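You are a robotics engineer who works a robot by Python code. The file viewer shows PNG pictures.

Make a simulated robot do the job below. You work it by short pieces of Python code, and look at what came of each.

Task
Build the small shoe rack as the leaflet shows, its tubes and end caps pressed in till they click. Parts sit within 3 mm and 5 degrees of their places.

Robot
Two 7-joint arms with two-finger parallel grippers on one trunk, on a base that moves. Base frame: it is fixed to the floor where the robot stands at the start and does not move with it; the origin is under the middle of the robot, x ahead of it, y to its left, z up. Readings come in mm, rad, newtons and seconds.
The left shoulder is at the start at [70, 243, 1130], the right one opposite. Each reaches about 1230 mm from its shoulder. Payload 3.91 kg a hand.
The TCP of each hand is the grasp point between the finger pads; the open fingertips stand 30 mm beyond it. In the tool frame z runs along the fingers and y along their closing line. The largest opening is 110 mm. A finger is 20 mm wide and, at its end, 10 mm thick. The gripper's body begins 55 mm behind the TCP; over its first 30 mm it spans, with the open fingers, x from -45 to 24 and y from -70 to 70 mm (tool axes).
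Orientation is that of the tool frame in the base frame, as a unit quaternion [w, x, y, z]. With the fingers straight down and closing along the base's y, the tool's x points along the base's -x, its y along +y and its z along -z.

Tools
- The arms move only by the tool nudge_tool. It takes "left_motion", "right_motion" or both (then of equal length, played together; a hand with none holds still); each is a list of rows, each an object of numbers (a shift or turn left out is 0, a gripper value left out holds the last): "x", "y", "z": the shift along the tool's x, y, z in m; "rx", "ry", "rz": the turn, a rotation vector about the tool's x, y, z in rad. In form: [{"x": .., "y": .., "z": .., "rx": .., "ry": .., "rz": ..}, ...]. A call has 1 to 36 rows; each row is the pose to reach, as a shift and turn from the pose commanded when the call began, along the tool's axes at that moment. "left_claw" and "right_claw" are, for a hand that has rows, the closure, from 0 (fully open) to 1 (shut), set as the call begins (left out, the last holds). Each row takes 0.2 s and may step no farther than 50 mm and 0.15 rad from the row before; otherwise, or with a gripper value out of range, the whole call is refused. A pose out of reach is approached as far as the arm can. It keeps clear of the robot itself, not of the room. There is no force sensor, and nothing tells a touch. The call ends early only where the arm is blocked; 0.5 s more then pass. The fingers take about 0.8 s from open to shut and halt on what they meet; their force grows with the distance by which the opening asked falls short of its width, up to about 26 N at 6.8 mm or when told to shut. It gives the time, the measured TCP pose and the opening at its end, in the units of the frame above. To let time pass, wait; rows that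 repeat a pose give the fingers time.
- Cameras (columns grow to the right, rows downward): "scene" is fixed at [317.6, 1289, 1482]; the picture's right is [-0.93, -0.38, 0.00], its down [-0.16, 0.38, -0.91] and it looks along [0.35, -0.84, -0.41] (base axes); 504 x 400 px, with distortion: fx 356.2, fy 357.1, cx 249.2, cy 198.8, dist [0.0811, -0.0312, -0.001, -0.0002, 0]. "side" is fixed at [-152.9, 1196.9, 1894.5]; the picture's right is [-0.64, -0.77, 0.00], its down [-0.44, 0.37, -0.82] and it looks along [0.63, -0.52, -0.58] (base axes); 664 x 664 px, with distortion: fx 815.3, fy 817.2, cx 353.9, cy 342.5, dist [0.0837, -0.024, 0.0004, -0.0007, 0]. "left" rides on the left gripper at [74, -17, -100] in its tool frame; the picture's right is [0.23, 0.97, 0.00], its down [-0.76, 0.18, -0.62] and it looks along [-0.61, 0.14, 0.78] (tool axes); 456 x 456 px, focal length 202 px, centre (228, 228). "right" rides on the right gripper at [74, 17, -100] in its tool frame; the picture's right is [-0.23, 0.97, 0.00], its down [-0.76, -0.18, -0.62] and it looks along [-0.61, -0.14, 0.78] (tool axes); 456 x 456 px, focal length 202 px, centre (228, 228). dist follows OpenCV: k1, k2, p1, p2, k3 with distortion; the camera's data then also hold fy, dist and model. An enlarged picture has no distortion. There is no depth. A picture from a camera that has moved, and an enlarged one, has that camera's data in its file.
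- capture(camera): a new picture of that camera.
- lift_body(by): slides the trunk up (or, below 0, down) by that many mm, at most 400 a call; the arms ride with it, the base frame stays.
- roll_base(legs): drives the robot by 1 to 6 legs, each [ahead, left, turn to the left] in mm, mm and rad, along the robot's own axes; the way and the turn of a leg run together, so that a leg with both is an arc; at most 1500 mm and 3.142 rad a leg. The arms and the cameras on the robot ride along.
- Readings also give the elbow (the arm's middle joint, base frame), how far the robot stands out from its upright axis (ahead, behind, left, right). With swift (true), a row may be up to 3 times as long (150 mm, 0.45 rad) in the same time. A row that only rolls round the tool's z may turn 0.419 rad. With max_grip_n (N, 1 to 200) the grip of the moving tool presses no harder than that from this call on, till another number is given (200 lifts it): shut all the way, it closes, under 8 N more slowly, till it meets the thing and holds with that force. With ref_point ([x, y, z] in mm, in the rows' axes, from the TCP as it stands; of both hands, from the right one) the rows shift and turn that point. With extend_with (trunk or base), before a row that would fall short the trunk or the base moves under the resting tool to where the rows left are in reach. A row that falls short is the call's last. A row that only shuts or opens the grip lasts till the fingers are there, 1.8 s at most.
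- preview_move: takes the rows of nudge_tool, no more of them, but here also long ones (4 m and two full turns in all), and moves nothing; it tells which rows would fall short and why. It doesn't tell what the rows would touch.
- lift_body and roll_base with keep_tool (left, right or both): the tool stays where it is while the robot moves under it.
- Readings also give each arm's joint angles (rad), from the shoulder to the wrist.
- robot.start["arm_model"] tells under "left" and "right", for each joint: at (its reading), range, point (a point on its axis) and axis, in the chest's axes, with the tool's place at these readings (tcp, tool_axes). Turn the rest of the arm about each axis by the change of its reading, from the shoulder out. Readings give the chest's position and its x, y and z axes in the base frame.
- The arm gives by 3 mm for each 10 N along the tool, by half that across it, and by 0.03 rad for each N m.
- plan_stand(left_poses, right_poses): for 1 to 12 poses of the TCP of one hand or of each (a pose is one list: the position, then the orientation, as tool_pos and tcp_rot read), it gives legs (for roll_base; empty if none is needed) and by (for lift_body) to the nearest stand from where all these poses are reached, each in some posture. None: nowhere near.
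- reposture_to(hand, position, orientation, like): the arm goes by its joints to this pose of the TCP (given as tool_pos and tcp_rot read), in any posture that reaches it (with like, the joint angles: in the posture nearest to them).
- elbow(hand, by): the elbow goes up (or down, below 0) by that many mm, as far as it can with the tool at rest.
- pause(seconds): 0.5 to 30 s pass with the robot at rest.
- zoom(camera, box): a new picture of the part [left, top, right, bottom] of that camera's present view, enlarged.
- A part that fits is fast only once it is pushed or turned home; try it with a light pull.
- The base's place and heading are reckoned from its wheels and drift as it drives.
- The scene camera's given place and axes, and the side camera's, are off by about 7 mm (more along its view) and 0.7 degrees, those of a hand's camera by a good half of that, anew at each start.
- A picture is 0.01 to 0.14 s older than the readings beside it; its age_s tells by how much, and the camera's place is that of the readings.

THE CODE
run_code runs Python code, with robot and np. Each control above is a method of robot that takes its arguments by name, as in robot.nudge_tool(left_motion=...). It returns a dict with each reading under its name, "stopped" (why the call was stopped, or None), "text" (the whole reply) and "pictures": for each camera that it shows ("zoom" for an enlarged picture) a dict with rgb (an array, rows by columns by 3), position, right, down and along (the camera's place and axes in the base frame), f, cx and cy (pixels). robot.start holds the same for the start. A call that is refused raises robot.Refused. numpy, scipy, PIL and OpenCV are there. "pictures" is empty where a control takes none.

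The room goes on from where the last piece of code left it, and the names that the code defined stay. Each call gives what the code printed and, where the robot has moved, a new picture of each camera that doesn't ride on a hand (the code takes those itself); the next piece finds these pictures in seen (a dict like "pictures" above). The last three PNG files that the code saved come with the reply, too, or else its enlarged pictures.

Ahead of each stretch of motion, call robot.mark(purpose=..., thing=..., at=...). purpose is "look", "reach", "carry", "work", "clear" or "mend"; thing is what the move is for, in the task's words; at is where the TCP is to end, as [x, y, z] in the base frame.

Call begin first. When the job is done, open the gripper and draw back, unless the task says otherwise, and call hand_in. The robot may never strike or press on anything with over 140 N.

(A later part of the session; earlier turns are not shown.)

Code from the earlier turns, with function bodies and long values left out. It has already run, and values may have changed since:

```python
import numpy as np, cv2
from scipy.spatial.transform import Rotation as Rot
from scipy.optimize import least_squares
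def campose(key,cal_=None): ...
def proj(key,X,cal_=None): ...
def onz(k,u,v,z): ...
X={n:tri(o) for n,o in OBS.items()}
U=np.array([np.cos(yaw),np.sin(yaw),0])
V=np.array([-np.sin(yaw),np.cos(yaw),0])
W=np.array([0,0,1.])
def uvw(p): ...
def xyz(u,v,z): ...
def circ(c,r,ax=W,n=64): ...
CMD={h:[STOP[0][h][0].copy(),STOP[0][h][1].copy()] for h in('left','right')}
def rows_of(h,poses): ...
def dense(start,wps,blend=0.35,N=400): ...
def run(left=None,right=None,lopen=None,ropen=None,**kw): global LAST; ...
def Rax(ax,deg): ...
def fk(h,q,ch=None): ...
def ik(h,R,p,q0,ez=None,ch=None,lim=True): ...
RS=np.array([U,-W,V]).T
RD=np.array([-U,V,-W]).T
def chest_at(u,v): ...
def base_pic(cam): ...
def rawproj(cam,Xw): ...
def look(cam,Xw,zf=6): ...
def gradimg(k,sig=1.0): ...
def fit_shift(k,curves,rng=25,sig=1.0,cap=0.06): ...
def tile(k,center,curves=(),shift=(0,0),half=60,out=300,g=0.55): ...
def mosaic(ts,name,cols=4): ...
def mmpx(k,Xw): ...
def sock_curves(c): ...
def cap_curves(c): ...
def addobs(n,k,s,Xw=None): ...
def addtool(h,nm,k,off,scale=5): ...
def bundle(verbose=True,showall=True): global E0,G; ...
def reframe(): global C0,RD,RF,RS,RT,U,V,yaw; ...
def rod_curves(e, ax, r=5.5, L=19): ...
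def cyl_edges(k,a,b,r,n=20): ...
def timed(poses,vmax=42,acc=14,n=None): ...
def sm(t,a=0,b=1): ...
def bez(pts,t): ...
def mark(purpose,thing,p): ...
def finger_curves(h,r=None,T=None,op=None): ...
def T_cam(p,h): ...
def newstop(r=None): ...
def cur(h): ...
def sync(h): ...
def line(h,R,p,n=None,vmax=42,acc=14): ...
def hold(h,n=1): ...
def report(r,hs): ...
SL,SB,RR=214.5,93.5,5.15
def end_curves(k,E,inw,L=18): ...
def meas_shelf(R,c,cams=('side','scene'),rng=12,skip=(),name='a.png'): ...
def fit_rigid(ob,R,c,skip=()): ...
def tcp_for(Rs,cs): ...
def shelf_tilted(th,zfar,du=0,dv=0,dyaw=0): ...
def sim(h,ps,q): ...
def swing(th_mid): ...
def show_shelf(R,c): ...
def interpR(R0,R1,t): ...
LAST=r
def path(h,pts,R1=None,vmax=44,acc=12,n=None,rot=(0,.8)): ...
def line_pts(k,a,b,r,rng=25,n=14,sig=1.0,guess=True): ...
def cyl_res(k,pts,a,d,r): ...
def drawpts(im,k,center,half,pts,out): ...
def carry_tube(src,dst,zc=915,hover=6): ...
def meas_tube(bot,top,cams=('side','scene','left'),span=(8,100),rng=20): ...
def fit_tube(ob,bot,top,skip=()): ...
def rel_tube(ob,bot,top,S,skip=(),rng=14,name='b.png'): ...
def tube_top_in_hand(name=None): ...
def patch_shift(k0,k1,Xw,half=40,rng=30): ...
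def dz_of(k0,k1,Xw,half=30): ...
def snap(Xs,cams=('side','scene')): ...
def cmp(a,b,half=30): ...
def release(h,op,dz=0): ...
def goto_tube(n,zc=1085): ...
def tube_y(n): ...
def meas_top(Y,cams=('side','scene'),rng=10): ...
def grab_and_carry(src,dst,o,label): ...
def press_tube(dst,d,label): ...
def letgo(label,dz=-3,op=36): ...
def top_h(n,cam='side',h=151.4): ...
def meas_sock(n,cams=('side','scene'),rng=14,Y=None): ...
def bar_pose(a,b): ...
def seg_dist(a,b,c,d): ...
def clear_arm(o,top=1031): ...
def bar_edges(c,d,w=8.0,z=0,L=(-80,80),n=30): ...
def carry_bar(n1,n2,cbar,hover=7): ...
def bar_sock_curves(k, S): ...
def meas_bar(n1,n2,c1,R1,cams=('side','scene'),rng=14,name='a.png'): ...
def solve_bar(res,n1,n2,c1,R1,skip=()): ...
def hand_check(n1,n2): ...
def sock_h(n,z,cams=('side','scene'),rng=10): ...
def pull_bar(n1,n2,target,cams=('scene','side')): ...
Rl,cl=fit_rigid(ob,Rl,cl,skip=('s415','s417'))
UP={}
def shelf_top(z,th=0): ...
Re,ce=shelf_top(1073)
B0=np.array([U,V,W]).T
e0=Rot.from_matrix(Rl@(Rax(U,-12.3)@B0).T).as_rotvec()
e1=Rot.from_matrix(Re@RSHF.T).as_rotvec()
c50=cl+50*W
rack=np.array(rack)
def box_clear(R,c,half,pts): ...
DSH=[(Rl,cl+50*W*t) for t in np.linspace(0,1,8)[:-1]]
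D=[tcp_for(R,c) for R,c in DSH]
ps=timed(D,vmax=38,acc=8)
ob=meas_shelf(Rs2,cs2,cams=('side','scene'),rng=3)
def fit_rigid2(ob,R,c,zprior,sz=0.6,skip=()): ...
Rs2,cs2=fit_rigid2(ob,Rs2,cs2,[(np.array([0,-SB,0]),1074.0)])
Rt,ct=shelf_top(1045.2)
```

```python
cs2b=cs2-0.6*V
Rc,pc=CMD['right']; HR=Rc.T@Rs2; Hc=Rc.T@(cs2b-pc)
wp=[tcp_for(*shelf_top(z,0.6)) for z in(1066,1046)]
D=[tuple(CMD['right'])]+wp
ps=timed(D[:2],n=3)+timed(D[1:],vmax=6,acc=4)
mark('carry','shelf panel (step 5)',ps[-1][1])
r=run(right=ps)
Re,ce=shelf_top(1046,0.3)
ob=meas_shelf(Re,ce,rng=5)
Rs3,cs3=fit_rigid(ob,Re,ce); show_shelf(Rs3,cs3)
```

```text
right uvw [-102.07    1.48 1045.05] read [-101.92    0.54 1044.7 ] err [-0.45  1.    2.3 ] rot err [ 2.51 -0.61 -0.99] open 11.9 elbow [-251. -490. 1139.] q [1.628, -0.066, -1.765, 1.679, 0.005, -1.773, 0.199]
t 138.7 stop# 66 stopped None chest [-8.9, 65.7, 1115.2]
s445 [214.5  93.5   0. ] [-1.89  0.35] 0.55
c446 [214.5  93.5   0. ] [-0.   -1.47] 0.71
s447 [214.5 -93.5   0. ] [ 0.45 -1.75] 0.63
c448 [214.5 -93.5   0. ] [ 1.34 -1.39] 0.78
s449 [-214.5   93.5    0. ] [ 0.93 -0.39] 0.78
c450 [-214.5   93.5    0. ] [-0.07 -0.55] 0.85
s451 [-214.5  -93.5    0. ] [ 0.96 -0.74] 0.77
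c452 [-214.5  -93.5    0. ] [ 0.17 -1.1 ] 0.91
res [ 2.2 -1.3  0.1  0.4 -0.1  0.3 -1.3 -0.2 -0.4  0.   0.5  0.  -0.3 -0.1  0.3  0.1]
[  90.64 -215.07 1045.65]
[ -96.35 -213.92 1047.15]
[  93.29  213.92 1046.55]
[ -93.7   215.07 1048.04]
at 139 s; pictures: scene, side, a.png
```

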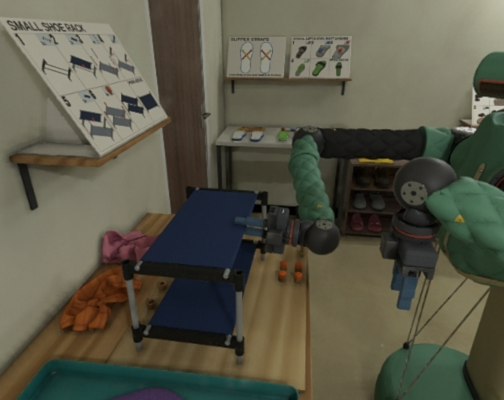

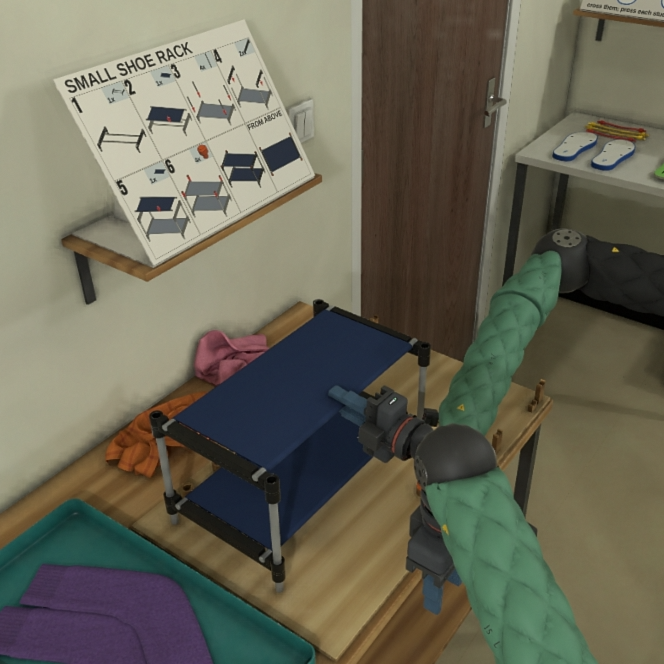

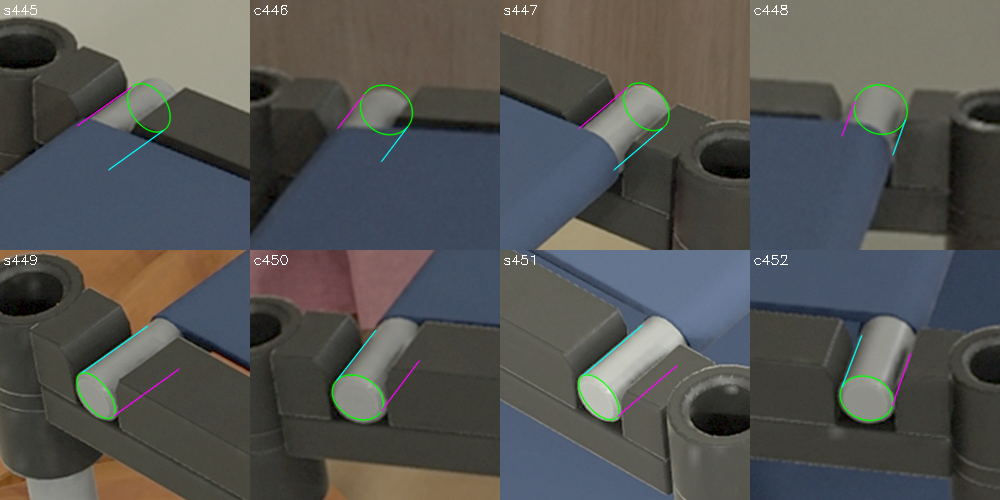

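```python
mark('clear','shelf panel (step 5)',xyz(-150,-500,1080))
r=run(right=hold('right'),ropen=44)
R0,p0=CMD['right']; out=p0-R0[:,2]*45; Rk=Rax(W,-15)@RS; park=xyz(-170,-490,1080)
D=[(R0,p0+(out-p0)*t) for t in np.linspace(0,1,8)[:-1]]
for t in np.linspace(0,1,100): D.append((interpR(R0,Rk,sm(t,.1,1)),bez([out,out-R0[:,2]*55,xyz(-215,-150,1075),xyz(-200,-380,1085),park],t)))
psR=timed(D,vmax=44,acc=12)
RT=Rax(V,-12)@RD
def cap_grip(n): return X[n]-9.3*W-RT[:,2]*30
pre=cap_grip('K4')+35*W
R,p=CMD['left']
DL=[(interpR(R,RT,sm(t,0,.7)),bez([p,xyz(-350,100,1060),pre+120*W-30*U,pre+50*W,pre],t)) for t in np.linspace(0,1,100)]
n=len(psR)+3; psL=timed(DL,vmax=44,acc=6,n=n); psR=timed(D,vmax=44,acc=16,n=n)
SR=sim('right',psR,LAST['right_joint angles']); SLf=sim('left',psL,LAST['left_joint angles'])
for (Ra_,pa),(Rb_,pb),a,b in zip(psL,psR,SLf,SR):
    segsL=[(uvw(pa+30*Ra_[:,2]),a[3]),(a[3],a[2])]; segsR=[(uvw(pb),b[3]),(b[3],b[2])]
    print(uvw(pa).round(),uvw(pb).round(),'arms apart',round(min(seg_dist(*s,*t) for s in segsL for t in segsR)),'right hand to rack',round(min(box_clear(Rb_,pb+Rb_@[25,0,-130],np.array([70,56,75]),rack),box_clear(Rb_,pb+Rb_@[0,0,-12],np.array([12,38,43]),rack))-11),a[0][[1,3,5]],b[2].round())
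```

```text
right uvw [-101.54    1.56 1045.02] read [-101.51    0.54 1044.6 ] err [0.08 1.07 2.26] rot err [ 1.83 -0.74 -1.07] open 43.9 elbow [-251. -490. 1139.] q [1.628, -0.066, -1.765, 1.677, 0.005, -1.772, 0.199]
t 139.5 stop# 67 stopped None chest [-9.0, 65.7, 1115.2]
[-419.  228. 1080.] [-107.    1. 1042.] arms apart 254 right hand to rack 108 [ 1.73  2.28 -1.83] [-256. -482. 1138.]
[-415.  221. 1079.] [-122.    1. 1041.] arms apart 240 right hand to rack 114 [ 1.71  2.28 -1.83] [-257. -480. 1138.]
[-410.  211. 1077.] [-147.    2. 1040.] arms apart 218 right hand to rack 127 [ 1.69  2.29 -1.82] [-257. -476. 1137.]
[-403.  196. 1074.] [-173.  -16. 1042.] arms apart 213 right hand to rack 130 [ 1.67  2.3  -1.81] [-255. -489. 1140.]
[-393.  177. 1071.] [-186.  -47. 1048.] arms apart 237 right hand to rack 113 [ 1.63  2.31 -1.79] [-251. -531. 1150.]
[-382.  154. 1066.] [-193.  -80. 1053.] arms apart 264 right hand to rack 97 [ 1.59  2.32 -1.77] [-251. -582. 1162.]
[-370.  127. 1060.] [-197. -112. 1058.] arms apart 279 right hand to rack 88 [ 1.53  2.33 -1.74] [-256. -635. 1173.]
[-356.   97. 1053.] [-200. -144. 1062.] arms apart 283 right hand to rack 64 [ 1.47  2.34 -1.71] [-267. -690. 1183.]
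[-340.   63. 1043.] [-201. -177. 1065.] arms apart 278 right hand to rack 45 [ 1.4   2.35 -1.68] [-285. -746. 1192.]
[-325.   29. 1032.] [-201. -209. 1069.] arms apart 270 right hand to rack 35 [ 1.33  2.36 -1.65] [-309. -802. 1196.]
[-310.   -4. 1019.] [-200. -243. 1072.] arms apart 266 right hand to rack 42 [ 1.26  2.35 -1.62] [-339. -855. 1196.]
[-294.  -35. 1003.] [-199. -277. 1075.] arms apart 264 right hand to rack 62 [ 1.19  2.35 -1.59] [-373. -904. 1189.]
[-280.  -62.  986.] [-197. -311. 1077.] arms apart 268 right hand to rack 87 [ 1.12  2.34 -1.57] [-409. -946. 1174.]
[-268.  -83.  967.] [-194. -345. 1079.] arms apart 280 right hand to rack 115 [ 1.07  2.32 -1.55] [-444. -981. 1145.]
[-258.  -97.  948.] [-190. -379. 1080.] arms apart 298 right hand to rack 144 [ 1.04  2.3  -1.53] [ -478. -1006.  1099.]
[-252. -104.  930.] [-185. -413. 1081.] arms apart 323 right hand to rack 175 [ 1.02  2.28 -1.51] [ -507. -1021.  1058.]
[-248. -107.  914.] [-180. -446. 1081.] arms apart 353 right hand to rack 205 [ 1.01  2.27 -1.5 ] [ -529. -1031.  1039.]
[-246. -108.  902.] [-175. -470. 1081.] arms apart 377 right hand to rack 228 [ 1.    2.27 -1.49] [ -543. -1037.  1033.]
[-246. -108.  895.] [-171. -485. 1080.] arms apart 392 right hand to rack 241 [ 1.    2.27 -1.48] [ -551. -1041.  1032.]
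[-246. -108.  892.] [-170. -490. 1080.] arms apart 398 right hand to rack 246 [ 1.    2.26 -1.48] [ -554. -1042.  1032.]
at 140 s; pictures: scene, side
```

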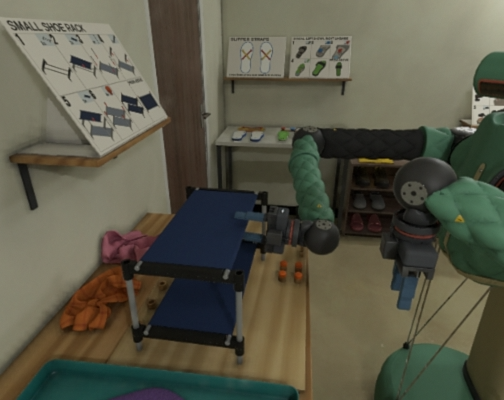

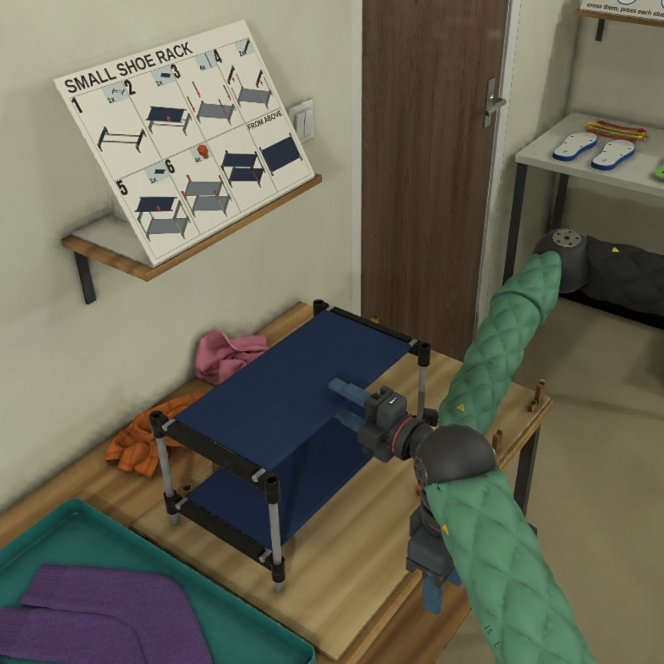

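```python
print([o[2].round() for o in SLf[::4]],SLf[-1][2])
pv=robot.preview_move(left_motion=rows_of('left',psL),right_motion=rows_of('right',psR))['text']; print(pv)
assert 'every row' in pv
mark('reach','end cap 1',cap_grip('K4'))
r=run(left=psL,right=psR,lopen=42)
def cap_sil(k,c,h=(2.5,11.0),r=11.4): return [circ(c,8.0),circ(c-h[0]*W,r)]
def meas_cap(n,Y=None,rng=25,out=300):
    Y=X[n] if Y is None else Y; k=look('left',Y,zf=4); cv=cap_sil(k,Y)+cyl_edges(k,Y-3*W,Y-11*W,11.4); s,v=fit_shift(k,cv,rng=rng,cap=.04)
    Yk=onz(k,*((proj(k,Y)+s)*2),Y[2]); R,t=cur('left'); print(n,uvw(Yk),round(v,2),'from TCP (uvw)',uvw(Yk)-uvw(t))
    return Yk,tile(k,Y,cv,s,half=25/mmpx(k,Y),out=out)
Yk,im=meas_cap('K4'); ts=[im]+[meas_cap(n)[1] for n in('K3','K2','K1')]
mosaic(ts,'b.png')
Re,ce=shelf_top(1045.5)
ob=meas_shelf(Re,ce,rng=4)
Rs3,cs3=fit_rigid(ob,Re,ce); show_shelf(Rs3,cs3)
```

```text
[array([-841.,  460., 1134.]), array([-789.,  462., 1140.]), array([-665.,  447., 1149.]), array([-525.,  392., 1138.]), array([-473.,  357., 1107.])] [-471.47  355.85 1097.87]
every row is in reach
left uvw [-244.26 -107.97  892.53] read [-245.55 -107.62  891.9 ] err [1.61 0.34 0.45] rot err [-3.05  1.99 -2.15] open 42.2 elbow [-469.  360. 1088.] q [1.471, 1.005, -1.539, 2.286, 1.292, -1.504, 1.288]
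right uvw [-168.76 -490.54 1080.95] read [-168.22 -488.75 1081.8 ] err [ 1.24 -0.54  0.95] rot err [ 5.21  1.08 -2.74] open 43.9 elbow [ -558. -1041.  1020.] q [1.101, 1.147, -1.082, 2.117, -0.45, 0.414, 0.344]
t 144.6 stop# 68 stopped None chest [-6.1, 59.9, 1117.5]
K4 [-239.36 -106.83  837.04] 0.94 from TCP (uvw) [  4.9    1.14 -55.49]
K3 [-191.71 -106.71  837.08] 0.96 from TCP (uvw) [ 52.55   1.26 -55.45]
K2 [-239.06 -161.77  836.94] 0.93 from TCP (uvw) [  5.2  -53.79 -55.59]
K1 [-191.28 -161.57  836.95] 0.63 from TCP (uvw) [ 52.98 -53.6  -55.58]
s457 [214.5  93.5   0. ] [-1.55  0.25] 0.54
c458 [214.5  93.5   0. ] [-0.26 -1.16] 0.73
s459 [214.5 -93.5   0. ] [-0.03 -0.89] 0.6
c460 [214.5 -93.5   0. ] [ 0.31 -0.77] 0.78
s461 [-214.5   93.5    0. ] [ 0.64 -0.36] 0.79
c462 [-214.5   93.5    0. ] [-0.38 -0.41] 0.85
s463 [-214.5  -93.5    0. ] [ 0.74 -0.26] 0.78
c464 [-214.5  -93.5    0. ] [-0.27 -0.57] 0.92
res [ 1.5 -1.   0.   0.4  0.   0.1 -0.6 -0.  -0.4  0.   0.5  0.  -0.5 -0.2  0.4  0.1]
[  90.92 -214.85 1045.4 ]
[ -96.07 -213.69 1045.39]
[  93.59  214.14 1046.5 ]
[ -93.41  215.3  1046.49]
at 145 s; pictures: scene, side, b.png, a.png
```

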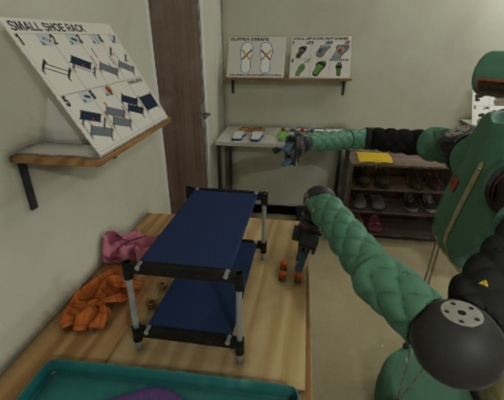

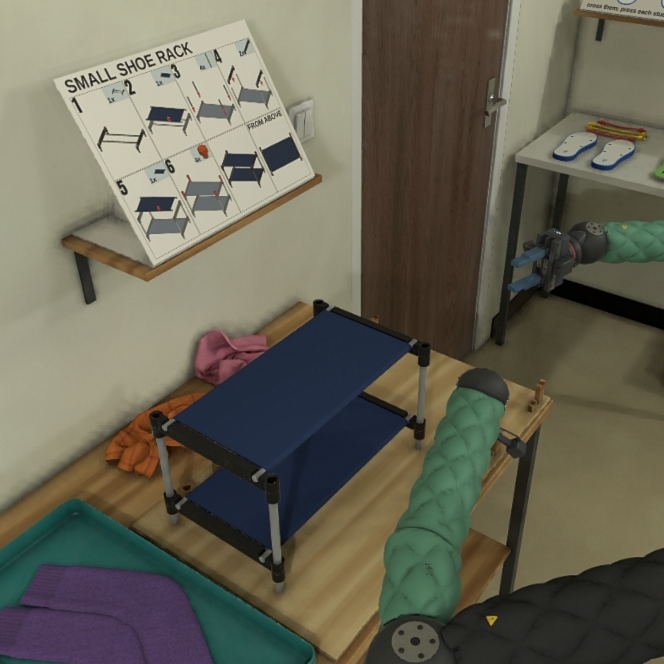

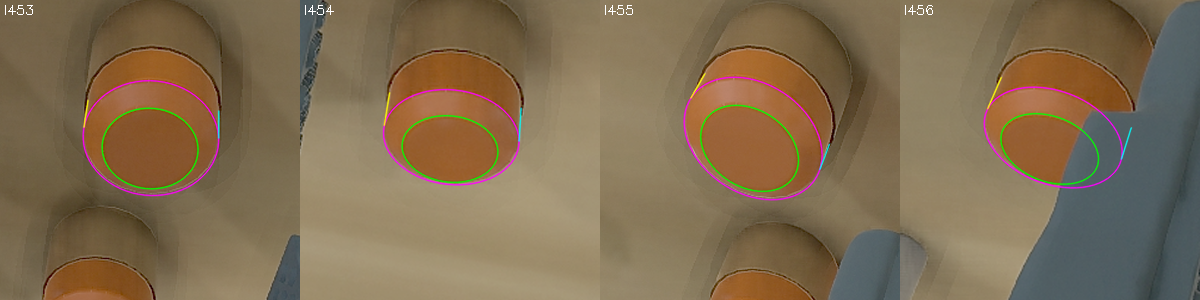

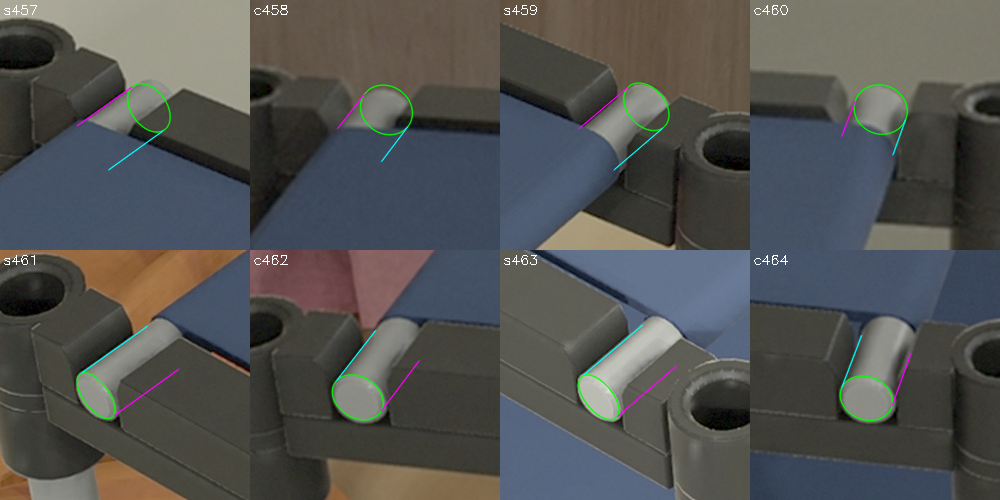

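```python
CAPOFF=9.8*W+RT[:,2]*30     # cap top, from the TCP
def pick_cap(n,Yk):
    R,p=CMD['left']; t=cur('left')[1]; q=p+(Yk-t)-CAPOFF
    run(left=path('left',[q+18*W,q],vmax=15,acc=7))
    Y2,im=meas_cap(n,Yk,rng=15)
    run(left=hold('left'),lopen=0)
    return im
im=pick_cap('K4',Yk)
def cap_in_hand():
    R,t=cur('left'); Y=t+CAPOFF; k=look('left',Y,zf=4); cv=cap_sil(k,Y); s,v=fit_shift(k,cv,rng=20,cap=.04)
    print('cap in hand: shift px',s,round(v,2)); return tile(k,Y-6*W,cv,s,half=28/mmpx(k,Y),out=300)
k=look('side',X['K4']); k2=look('scene',X['K4'])
mosaic([im,cap_in_hand()]+[tile(kk,X['K4'],half=35/mmpx(kk,X['K4']),out=300) for kk in(k,k2)],'a.png')
def carry_cap(S,hover=5):
    R,p=CMD['left']; end=S+(hover+27.3)*W-CAPOFF
    up=p+35*W; a=p.copy(); a[2]=1190; a=a-15*U; b=end.copy(); b[2]=1150
    D=[(R,p+(up-p)*t) for t in np.linspace(0,1,6)[:-1]]+[(R,bez([up,a-120*W,a,a,b,b,end],t)) for t in np.linspace(0,1,150)]
    rk=np.vstack([rack,[xyz(u,v,1041) for u in np.linspace(-93,93,10) for v in np.linspace(-200,200,21)]])
    print('least clearance of cap/fingers',min(box_clear(R_,p_+R_@[0,0,0],np.array([14,28,48]),rk)-11 for R_,p_ in D[:-25]),'of body',min(box_clear(R_,p_+R_@[25,0,-130],np.array([70,58,75]),rk)-11 for R_,p_ in D))
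    ps=timed(D,vmax=44,acc=10); S_=sim('left',ps,LAST['left_joint angles'])
    print(len(ps),'arm clearance',round(min(clear_arm(o,1054) for o in S_)),S_[-1][0],S_[-1][2]); return ps
ps=carry_cap(UP['FFL']); print([uvw(p).round() for R,p in ps[::2]])
```

```text
left uvw [-247.46 -108.1   857.95] read [-247.5  -107.95  858.1 ] err [-0.26 -0.93  1.81] rot err [-1.07  2.2  -1.74] open 42.2 elbow [-472.  362. 1071.] q [1.422, 1.005, -1.56, 2.281, 1.229, -1.473, 1.292]
t 145.9 stop# 69 stopped None chest [-6.1, 59.9, 1117.5]
K4 [-241.41 -108.66  837.04] 0.92 from TCP (uvw) [  6.06  -0.56 -20.91]
left uvw [-247.04 -107.8   858.13] read [-247.28 -107.91  858.6 ] err [ 0.17 -0.63  1.99] rot err [-0.65  5.74 -2.54] open 21.8 elbow [-472.  359. 1070.] q [1.422, 1.005, -1.56, 2.281, 1.232, -1.475, 1.29]
t 146.7 stop# 70 stopped None chest [-6.1, 59.9, 1117.5]
cap in hand: shift px [ 1.2 -5.3] 0.89
least clearance of cap/fingers 31.43082414350645 of body 83.83996160143582
22 arm clearance 192 [ 1.67  0.84 -1.41  1.1   1.47 -1.61  0.26] [-404.83  296.54 1176.78]
[array([-247., -107.,  862.]), array([-248., -107.,  901.]), array([-253., -107.,  975.]), array([-252., -102., 1060.]), array([-221.,  -74., 1130.]), array([-159.,  -22., 1156.]), array([ -94.,   33., 1161.]), array([ -29.,   87., 1159.]), array([  36.,  141., 1151.]), array([  92.,  188., 1137.]), array([ 113.,  205., 1112.])]
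at 147 s; pictures: scene, side, a.png
```

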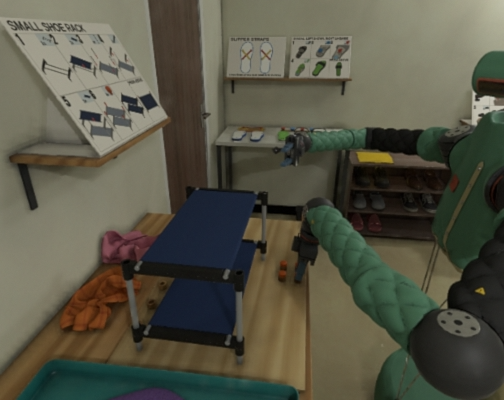

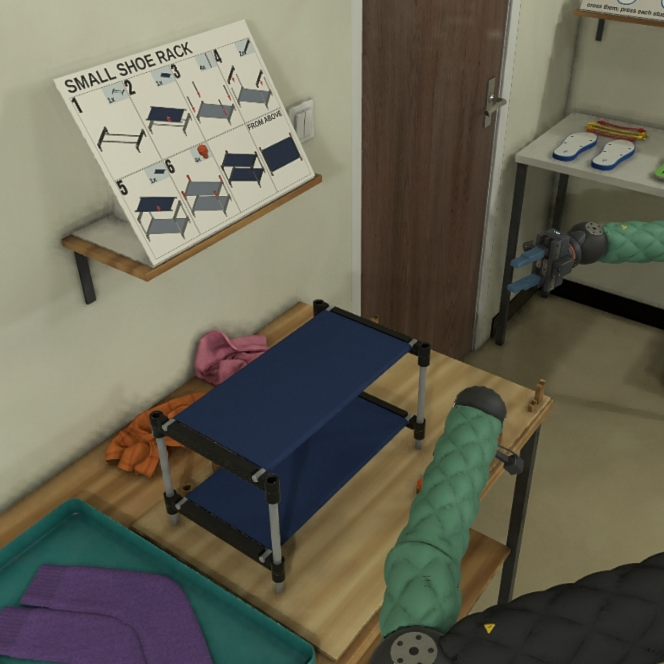

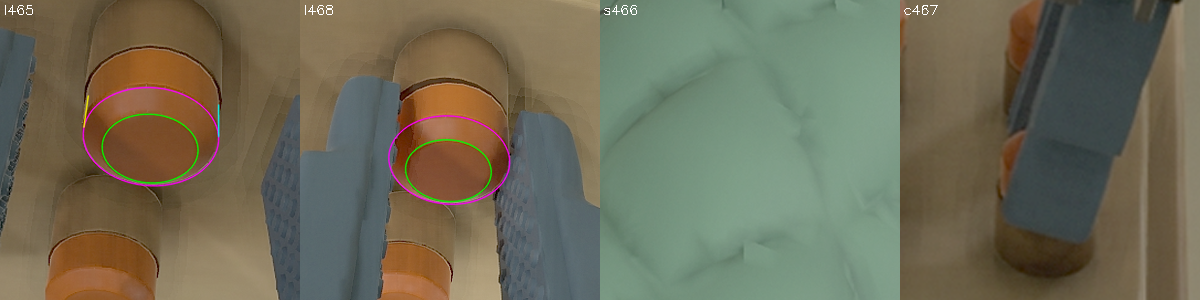

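```python
mark('carry','end cap 1',ps[-1][1])
r=run(left=ps)
def cap_views(n,name='a.png',cams=('side','scene','left')):
    S=UP[n]; R,t=cur('left'); Y=t+CAPOFF; ts=[]; ks=[]
    for cam in cams:
        c=S+10*W; k=look(cam,c,zf=6 if cam!='left' else 4); ks.append(k)
        ts.append(tile(k,c,half=30/mmpx(k,c),out=480,g=.5))
    mosaic(ts,name); return ks
ks=cap_views('FFL')
```

```text
left uvw [ 115.1   205.34 1108.27] read [ 113.52  204.92 1106.  ] err [ 2.14 -0.06  1.49] rot err [-1.47  4.03 -1.75] open 21.8 elbow [-409.  303. 1169.] q [1.693, 0.846, -1.398, 1.129, 1.471, -1.637, 0.274]
t 152.2 stop# 71 stopped None chest [-3.6, 59.7, 1114.6]
at 152 s; pictures: scene, side, a.png
```

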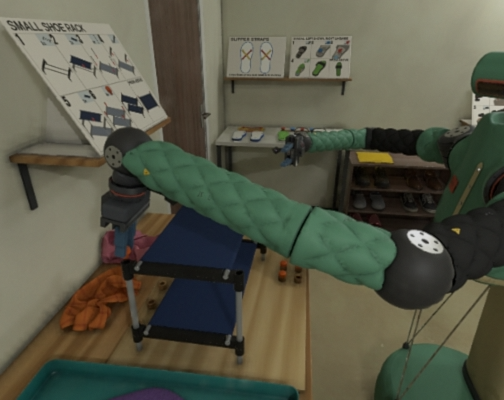

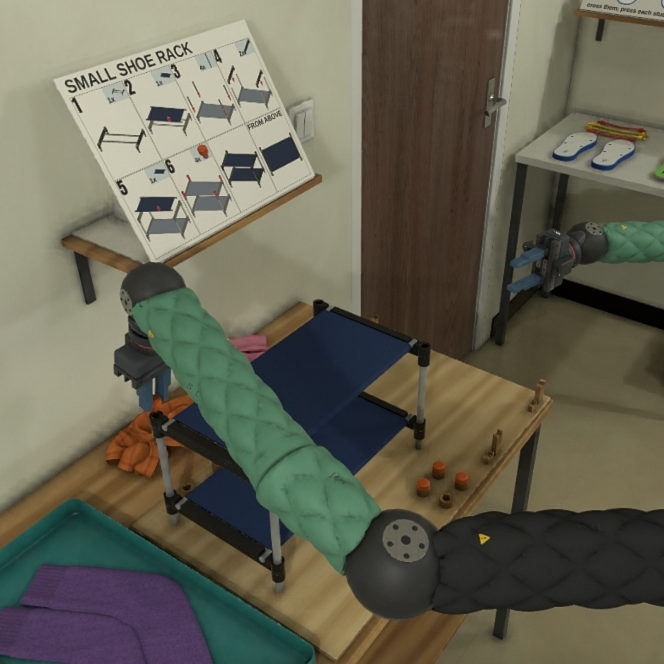

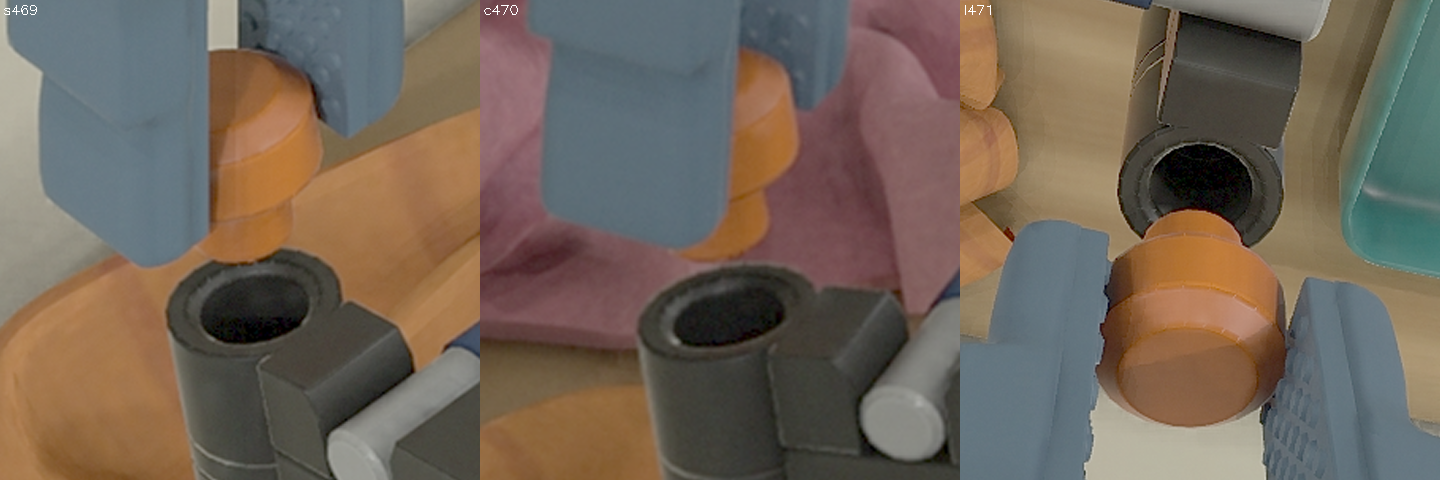

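```python
def front_arc(k,c,r,lo=-80,hi=80,n=30):
    R,t=campose(k); w=t-c; w[2]=0; w/=np.linalg.norm(w); s=np.cross(W,w); a=np.radians(np.linspace(lo,hi,n))
    return c+r*(np.outer(np.cos(a),w)+np.outer(np.sin(a),s))
def cap_model(k,Y):
    if k[0]=='l': return [circ(Y,8.0),circ(Y-2.5*W,11.3),front_arc(k,Y-11.6*W,11.3,-60,60)]
    R,t=campose(k); right=lambda cs:max(cs,key=lambda c:proj(k,c).mean(0)[0])
    return [front_arc(k,Y-11.6*W,11.3,10,85),right(cyl_edges(k,Y-6*W,Y-11*W,11.3,10)),right(cyl_edges(k,Y-18*W,Y-22.5*W,6.3,10)),front_arc(k,Y-23.6*W,5.5,-20,70),front_arc(k,Y-2.5*W,11.3,10,80)]
def rel_cap(n,ks,skip=(),rng=9,name='a.png'):
    S=UP[n]; R,t=cur('left'); Y=(t+np.array(LAST['left_tool_pos']))/2+CAPOFF+1.5*W; rows=[];rhs=[];ts=[]
    for k in ks:
        if k in skip: continue
        cs=sock_curves(S); s1,v1=fit_shift(k,cs,rng=rng*(2 if k[0]=='l' else 1))
        cm=cap_model(k,Y); s2,v2=fit_shift(k,cm,rng=rng*(2 if k[0]=='l' else 1),cap=.03)
        J=lambda Z:np.array([proj(k,Z+e)-proj(k,Z) for e in(U,V,W)]).T
        i=len(ts); Js,Jy=J(S),J(Y); w=1/0.25*mmpx(k,S)
        rows.append((i,Js,Jy,s1,s2,w)); print(k,'sock',(s1*mmpx(k,S)),round(v1,2),'cap',(s2*mmpx(k,Y)),round(v2,2))
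        half=30/mmpx(k,S); im=tile(k,S+12*W,cs,s1,half=half,out=400,g=.5); c=proj(k,S+12*W)+s1; sc=400/(2*half)
        for cu in cm: cv2.polylines(im,[np.round(((proj(k,cu)+s2-c)*sc+199.5)*16).astype(np.int32)],False,(0,255,255),1,cv2.LINE_AA,4)
        ts.append(im)
    def f(x):
        r=[]
        for i,Js,Jy,s1,s2,w in rows:
            o=x[3+3*i:6+3*i]; r+=list((Js@o-s1)*w)+list((Jy@(o+x[:3])-s2)*w)+list(o/1.5)
        return np.r_[r,x[:3]/4]
    s=least_squares(f,np.zeros(3+3*len(rows))); d=uvw(S)-uvw(Y)-s.x[:3]
    print('cap top to socket (du,dv,dz)',d,'sd',np.sqrt(np.diag(np.linalg.inv(s.jac.T@s.jac)))[:3],'cost',round(s.cost,1)); mosaic(ts,name); return d
d=rel_cap('FFL',ks)
```

```text
s469 sock [0.18 0.29] 0.79 cap [1.43 0.38] 0.97
c470 sock [-0.1   0.35] 0.81 cap [1.26 0.14] 0.98
l471 sock [-0.19  0.54] 0.67 cap [ 0.13 -0.68] 0.93
cap top to socket (du,dv,dz) [  0.24   0.43 -34.44] sd [0.35 0.28 0.37] cost 0.7
at 152 s; pictures: a.png
```

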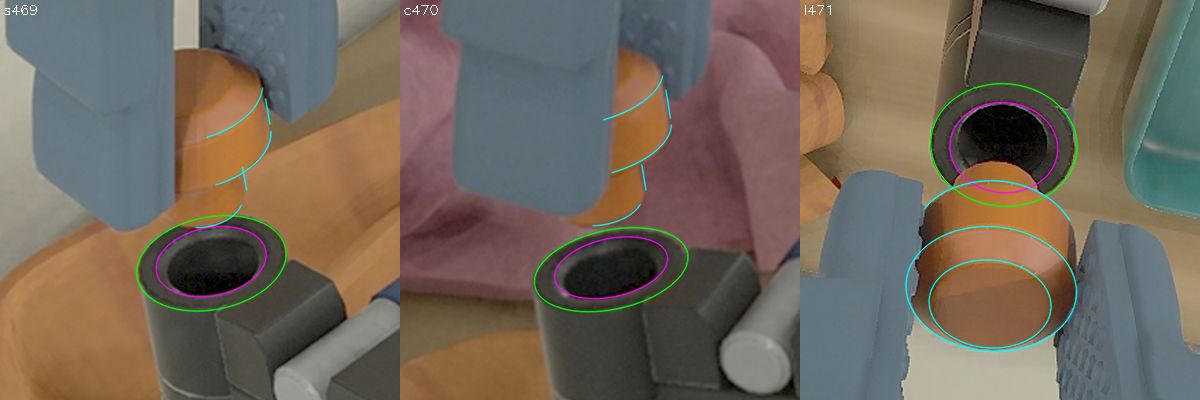

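```python
def press_cap(n,d,label,extra=9):
    R,p=CMD['left']; ph=p+d[0]*U+d[1]*V; home=ph+(d[2]+11.6)*W
    mark('work',label+' (press in till it clicks)',home)
    run(left=[(R,ph-3*W)]+timed([(R,ph-3*W),(R,home-extra*W)],vmax=5,acc=3))
    Rr,tt=cur('left'); b=UP[n].copy(); b[2]=862
    pts=[tt+Rr@[0,27,-48],UP[n]-20*W,b]; A=snap(pts)
    ks=[look(c,UP[n],zf=6 if c!='left' else 4) for c in('side','scene','left')]
    run(left=line('left',R,home+2.5*W,n=3)); B=snap(pts); cmp(A,B)
    ks2=[look(c,UP[n],zf=6 if c!='left' else 4) for c in('side','scene','left')]
    mosaic([tile(k,UP[n],half=30/mmpx(k,UP[n]),out=330,g=.5) for k in ks+ks2],'a.png',3)
    return home
home=press_cap('FFL',d,'end cap 1')
```

```text
left uvw [ 113.76  205.82 1086.75] read [ 112.53  205.07 1084.3 ] err [ 0.57 -0.02 11.81] rot err [ 2.67 -6.76 -1.9 ] open 21.9 elbow [-413.  309. 1158.] q [1.674, 0.859, -1.415, 1.15, 1.471, -1.599, 0.281]
t 154.2 stop# 72 stopped None chest [-5.9, 58.4, 1113.5]
left uvw [ 113.39  205.58 1087.12] read [ 113.57  205.94 1086.4 ] err [ 0.2  -0.25  0.69] rot err [-0.6   2.54 -3.88] open 21.8 elbow [-413.  309. 1160.] q [1.677, 0.857, -1.41, 1.147, 1.473, -1.611, 0.281]
t 155.3 stop# 73 stopped None chest [-3.7, 59.4, 1113.1]
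   s [ 104.  233. 1134.] dz, lateral, match (2.07, -1.64, 0.99)
   c [ 104.  233. 1134.] dz, lateral, match (1.49, -1.62, 0.97)
   s [ 119.  205. 1035.] dz, lateral, match (1.65, -0.45, 0.88)
   c [ 119.  205. 1035.] dz, lateral, match (1.47, -0.74, 0.97)
   s [119. 205. 862.] dz, lateral, match (0.04, 0.01, 0.98)
   c [119. 205. 862.] dz, lateral, match (0.02, 0.01, 0.93)
at 155 s; pictures: scene, side, a.png
```

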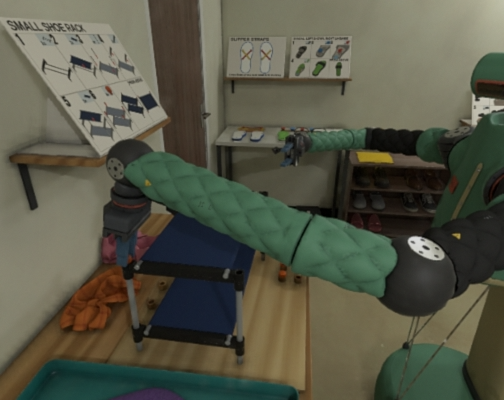

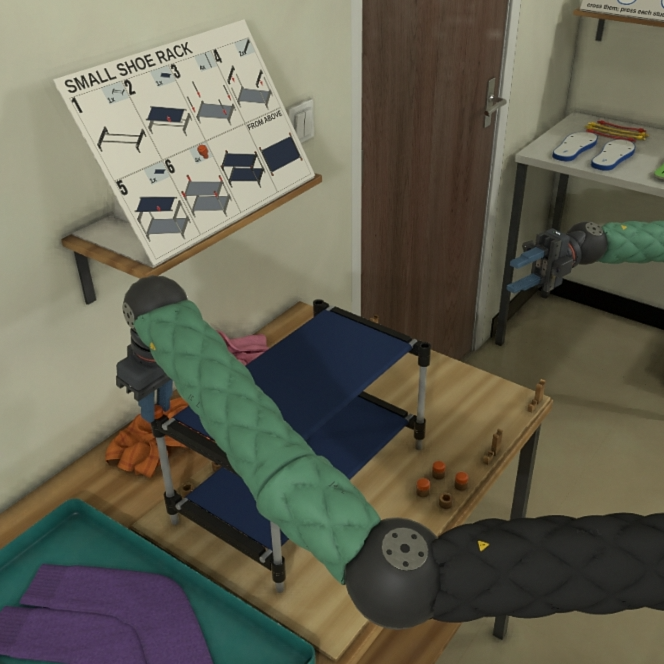

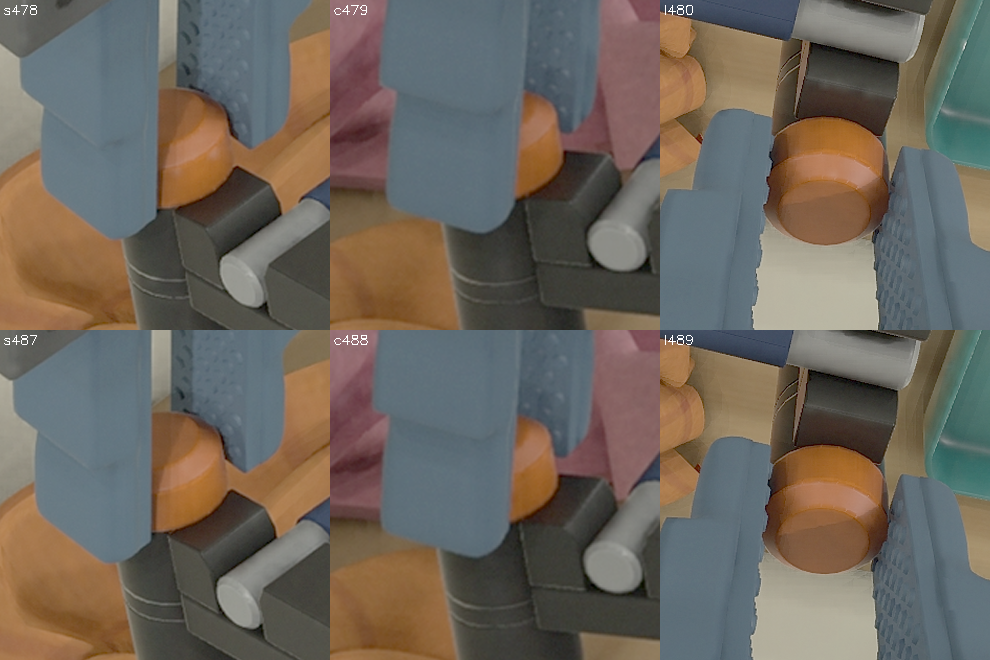

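```python
def finish_cap(home,label):
    R,p=CMD['left']; mark('work',label+' (seat it again)',home)
    run(left=line('left',R,home-3.5*W,n=2)); mark('clear',label,home+45*W); run(left=hold('left'),lopen=42)
def goto_cap(n):
    R,p=CMD['left']; pre=X[n]-CAPOFF+35*W; up=p+30*W; a=p.copy(); a[2]=1150; b=pre.copy(); b[2]=1185; b=b-25*U
    D=[(R,p+(up-p)*t) for t in np.linspace(0,1,6)[:-1]]+[(R,bez([up,a,a,b,b,b-120*W,pre+45*W,pre],t)) for t in np.linspace(0,1,150)]
    rk=np.vstack([rack,[xyz(u,v,1041) for u in np.linspace(-93,93,10) for v in np.linspace(-200,200,21)],[UP[m]+2*W for m in UP]])
    c1_=min(box_clear(R_,p_+R_@[0,0,-12],np.array([11,38,43]),rk)-11 for R_,p_ in D[25:]); c2_=min(box_clear(R_,p_+R_@[25,0,-130],np.array([70,58,75]),rk)-11 for R_,p_ in D)
    ps=timed(D,vmax=44,acc=10); S_=sim('left',ps,LAST['left_joint angles']); c3_=min(clear_arm(o,1066) for o in S_)
    print('clearance fingers, body, forearm axis',round(c1_),round(c2_),round(c3_),len(ps),S_[-1][0]); assert c1_>12 and c2_>15 and c3_>90
    return ps
finish_cap(home,'end cap 1')
ps=goto_cap('K2'); mark('reach','end cap 2',X['K2']-CAPOFF)
r=run(left=ps)
Yk,im=meas_cap('K2')
ts=[cv2.resize(im,(250,250))]
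for n in('FFR','FNR','FNL'):
    o,t=meas_sock(n,Y=UP[n],rng=8); ts+=[cv2.resize(a,(250,250)) for a in t]
k=look('side',UP['FFL']); ts.append(tile(k,UP['FFL'],half=30/mmpx(k,UP['FFL']),out=250))
mosaic(ts,'a.png')
```

```text
left uvw [ 114.55  205.78 1085.98] read [ 112.24  204.73 1083.6 ] err [ 1.36 -0.05  5.54] rot err [ 3.5  -0.48 -1.68] open 21.8 elbow [-411.  309. 1158.] q [1.672, 0.859, -1.408, 1.15, 1.47, -1.606, 0.281]
t 155.9 stop# 74 stopped None chest [-4.8, 59.0, 1114.2]
left uvw [ 114.19  204.97 1080.44] read [ 113.62  205.72 1080.7 ] err [ 1.   -0.86  0.  ] rot err [ 1.21  2.69 -3.15] open 41.8 elbow [-413.  309. 1158.] q [1.67, 0.86, -1.41, 1.152, 1.47, -1.604, 0.283]
t 156.7 stop# 75 stopped None chest [-3.8, 59.8, 1114.0]
clearance fingers, body, forearm axis 42 57 166 22 [ 1.46  0.89 -1.56  2.25  1.26 -1.51  1.37]
left uvw [-245.39 -162.55  892.93] read [-245.77 -163.06  890.7 ] err [0.25 0.88 1.45] rot err [ 1.43 -0.39 -2.02] open 41.8 elbow [-426.  321. 1086.] q [1.478, 0.892, -1.548, 2.274, 1.281, -1.532, 1.386]
t 162.1 stop# 76 stopped None chest [-5.8, 58.5, 1117.8]
K2 [-239.72 -162.17  836.94] 0.95 from TCP (uvw) [  5.68   0.38 -55.99]
FFR s491 [ 117.6  -206.43 1052.57] 0.83
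FFR c492 [ 116.91 -205.53 1052.57] 0.84
FNR s493 [-123.14 -202.79 1053.31] 0.78
FNR c494 [-122.63 -203.82 1053.31] 0.9
FNL s495 [-120.04  206.5  1054.1 ] 0.82
FNL c496 [-119.12  205.35 1054.1 ] 0.86
at 162 s; pictures: scene, side, a.png
```

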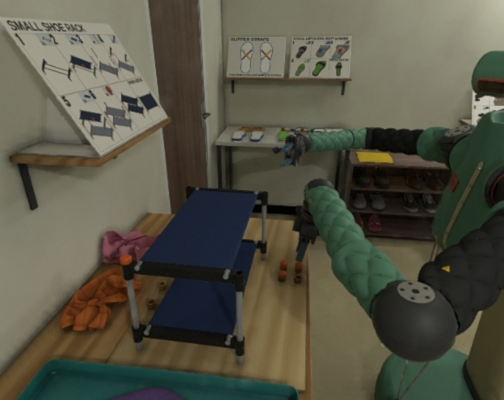

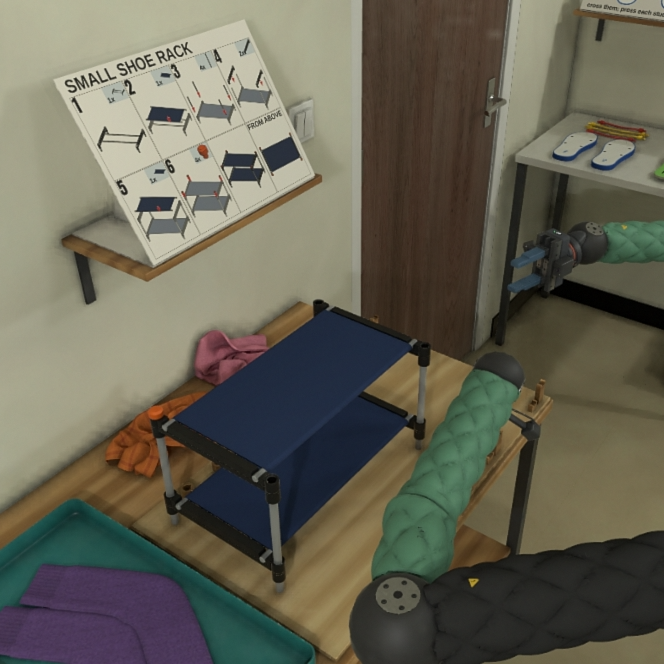

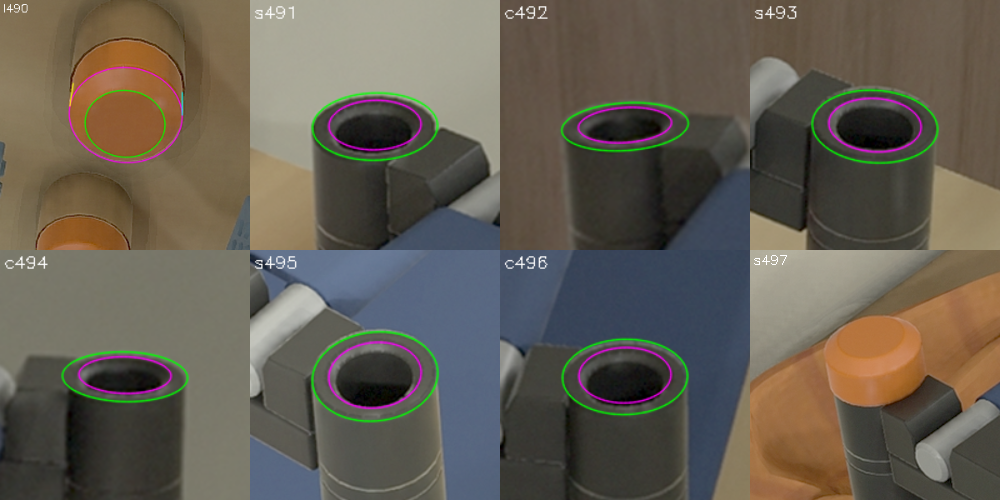

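```python
im=pick_cap('K2',Yk); assert 21<LAST['left_opening']<23
ps=carry_cap(UP['FFR'],hover=3); mark('carry','end cap 2',ps[-1][1])
r=run(left=ps)
ks=[look(c,UP['FFR']+10*W,zf=6 if c!='left' else 4) for c in('side','scene','left')]
d=rel_cap('FFR',ks)
```

```text
left uvw [-243.7  -163.88  857.5 ] read [-244.85 -164.33  857.2 ] err [ 2.5  -0.83  2.46] rot err [ 2.15  1.14 -2.11] open 41.8 elbow [-424.  319. 1073.] q [1.457, 0.888, -1.592, 2.265, 1.232, -1.496, 1.391]
t 163.4 stop# 77 stopped None chest [-4.4, 58.6, 1111.4]
K2 [-239.12 -163.66  836.94] 0.93 from TCP (uvw) [  4.58   0.23 -20.56]
left uvw [-243.72 -163.78  857.3 ] read [-244.92 -164.21  857.  ] err [ 2.48 -0.74  2.26] rot err [ 3.5   2.48 -1.99] open 21.6 elbow [-424.  319. 1073.] q [1.457, 0.888, -1.592, 2.265, 1.234, -1.496, 1.391]
t 164.2 stop# 78 stopped None chest [-4.4, 58.5, 1111.4]
least clearance of cap/fingers 29.826616980364278 of body 79.54431499168867
19 arm clearance 171 [ 1.69  0.45 -1.47  1.25  1.48 -1.6   0.79] [-294.22  124.01 1197.07]
left uvw [ 110.88 -205.58 1104.32] read [ 110.29 -206.36 1103.3 ] err [0.27 0.1  1.9 ] rot err [ 5.33  1.56 -3.86] open 21.6 elbow [-294.  131. 1191.] q [1.716, 0.464, -1.454, 1.285, 1.482, -1.634, 0.812]
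t 168.5 stop# 79 stopped None chest [-3.5, 57.3, 1116.1]
s499 sock [-0.06  0.19] 0.79 cap [-2.47  3.12] 0.75
c500 sock [-0.   -0.05] 0.85 cap [2.68 1.81] 0.95
l501 sock [1.11 1.63] 0.6 cap [ 0.9  -1.58] 0.96
cap top to socket (du,dv,dz) [  0.68   0.   -30.49] sd [0.29 0.29 0.3 ] cost 57.2
at 168 s; pictures: scene, side, a.png
```

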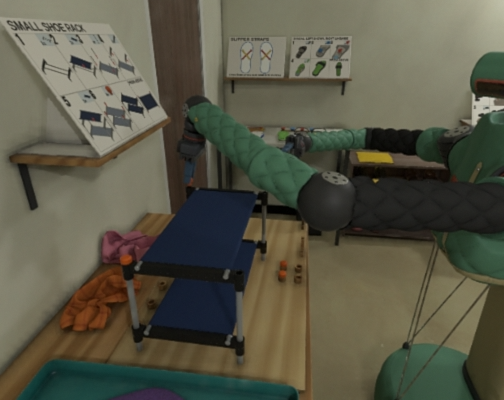

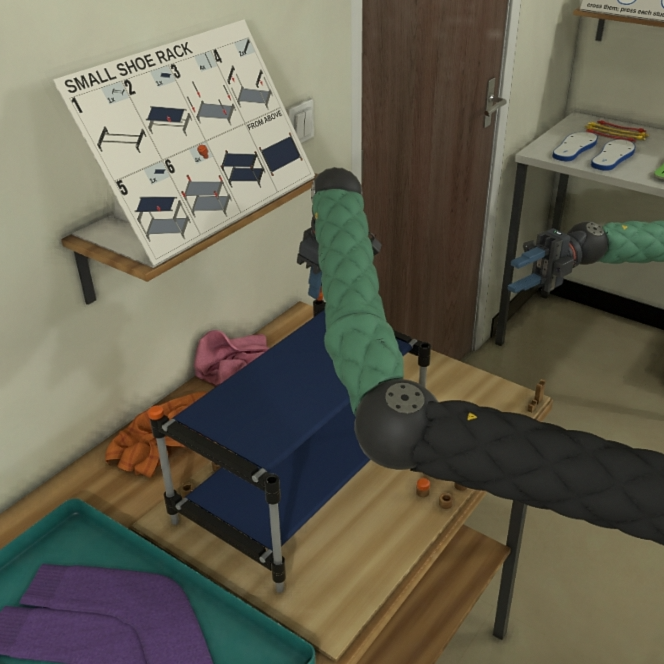

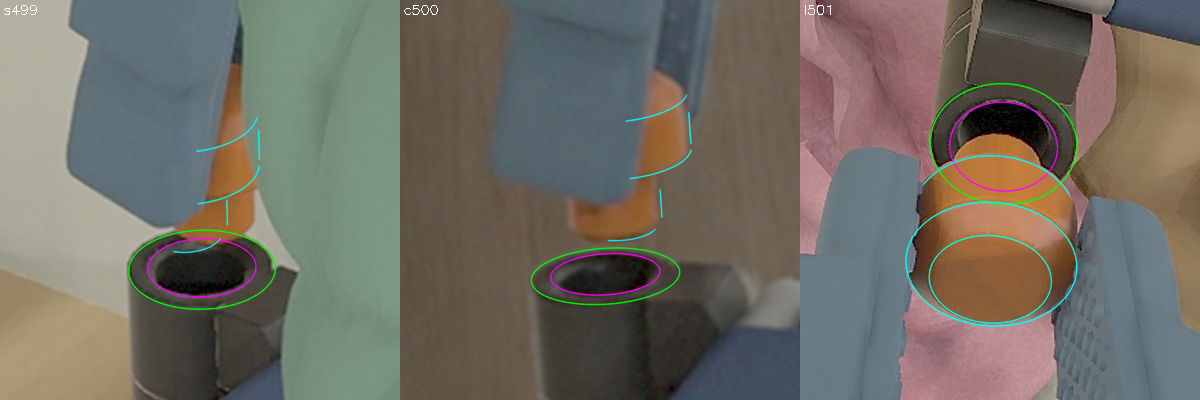

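```python
d=rel_cap('FFR',ks,skip=(ks[0],))
print(np.array([[.94,.33],[.78,.63]])@d[:2])
```

```text
c500 sock [-0.   -0.05] 0.85 cap [2.68 1.81] 0.95
l501 sock [1.11 1.63] 0.6 cap [ 0.9  -1.58] 0.96
cap top to socket (du,dv,dz) [  2.33   1.09 -31.12] sd [0.33 0.31 0.35] cost 1.2
[2.55 2.5 ]
at 168 s; pictures: a.png
```

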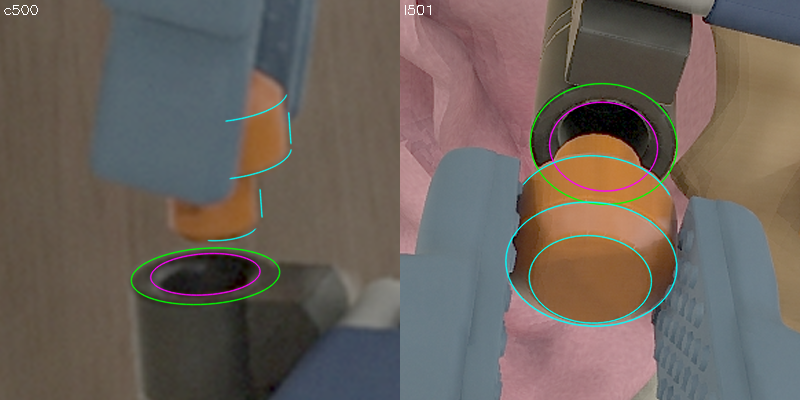

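```python
home=press_cap('FFR',np.array([1.7,0.9,-31.1]),'end cap 2')
```

```text
left uvw [ 113.53 -205.47 1084.85] read [ 112.46 -205.16 1083.3 ] err [ 1.22 -0.7  10.94] rot err [ 2.72 -3.55 -0.88] open 21.6 elbow [-297.  134. 1181.] q [1.689, 0.466, -1.456, 1.286, 1.464, -1.614, 0.812]
t 170.1 stop# 80 stopped None chest [-4.7, 57.4, 1115.8]
left uvw [ 114.34 -204.48 1084.95] read [ 113.5  -205.53 1084.2 ] err [ 2.04  0.3  -0.47] rot err [ 5.46  2.34 -0.15] open 21.6 elbow [-299.  135. 1179.] q [1.691, 0.464, -1.452, 1.285, 1.464, -1.62, 0.812]
t 170.9 stop# 81 stopped None chest [-3.2, 57.8, 1115.5]
   s [ 103. -179. 1132.] dz, lateral, match (0.92, -0.82, 0.98)
   c [ 103. -179. 1132.] dz, lateral, match (0.53, -1.2, 0.98)
   s [ 117. -206. 1033.] dz, lateral, match (0.54, -0.72, 0.97)
   c [ 117. -206. 1033.] dz, lateral, match (0.08, -0.9, 0.97)
   s [ 117. -206.  862.] dz, lateral, match (8.19, 7.97, 0.08)
   c [ 117. -206.  862.] dz, lateral, match (16.12, 5.51, 0.11)
at 171 s; pictures: scene, side, a.png
```

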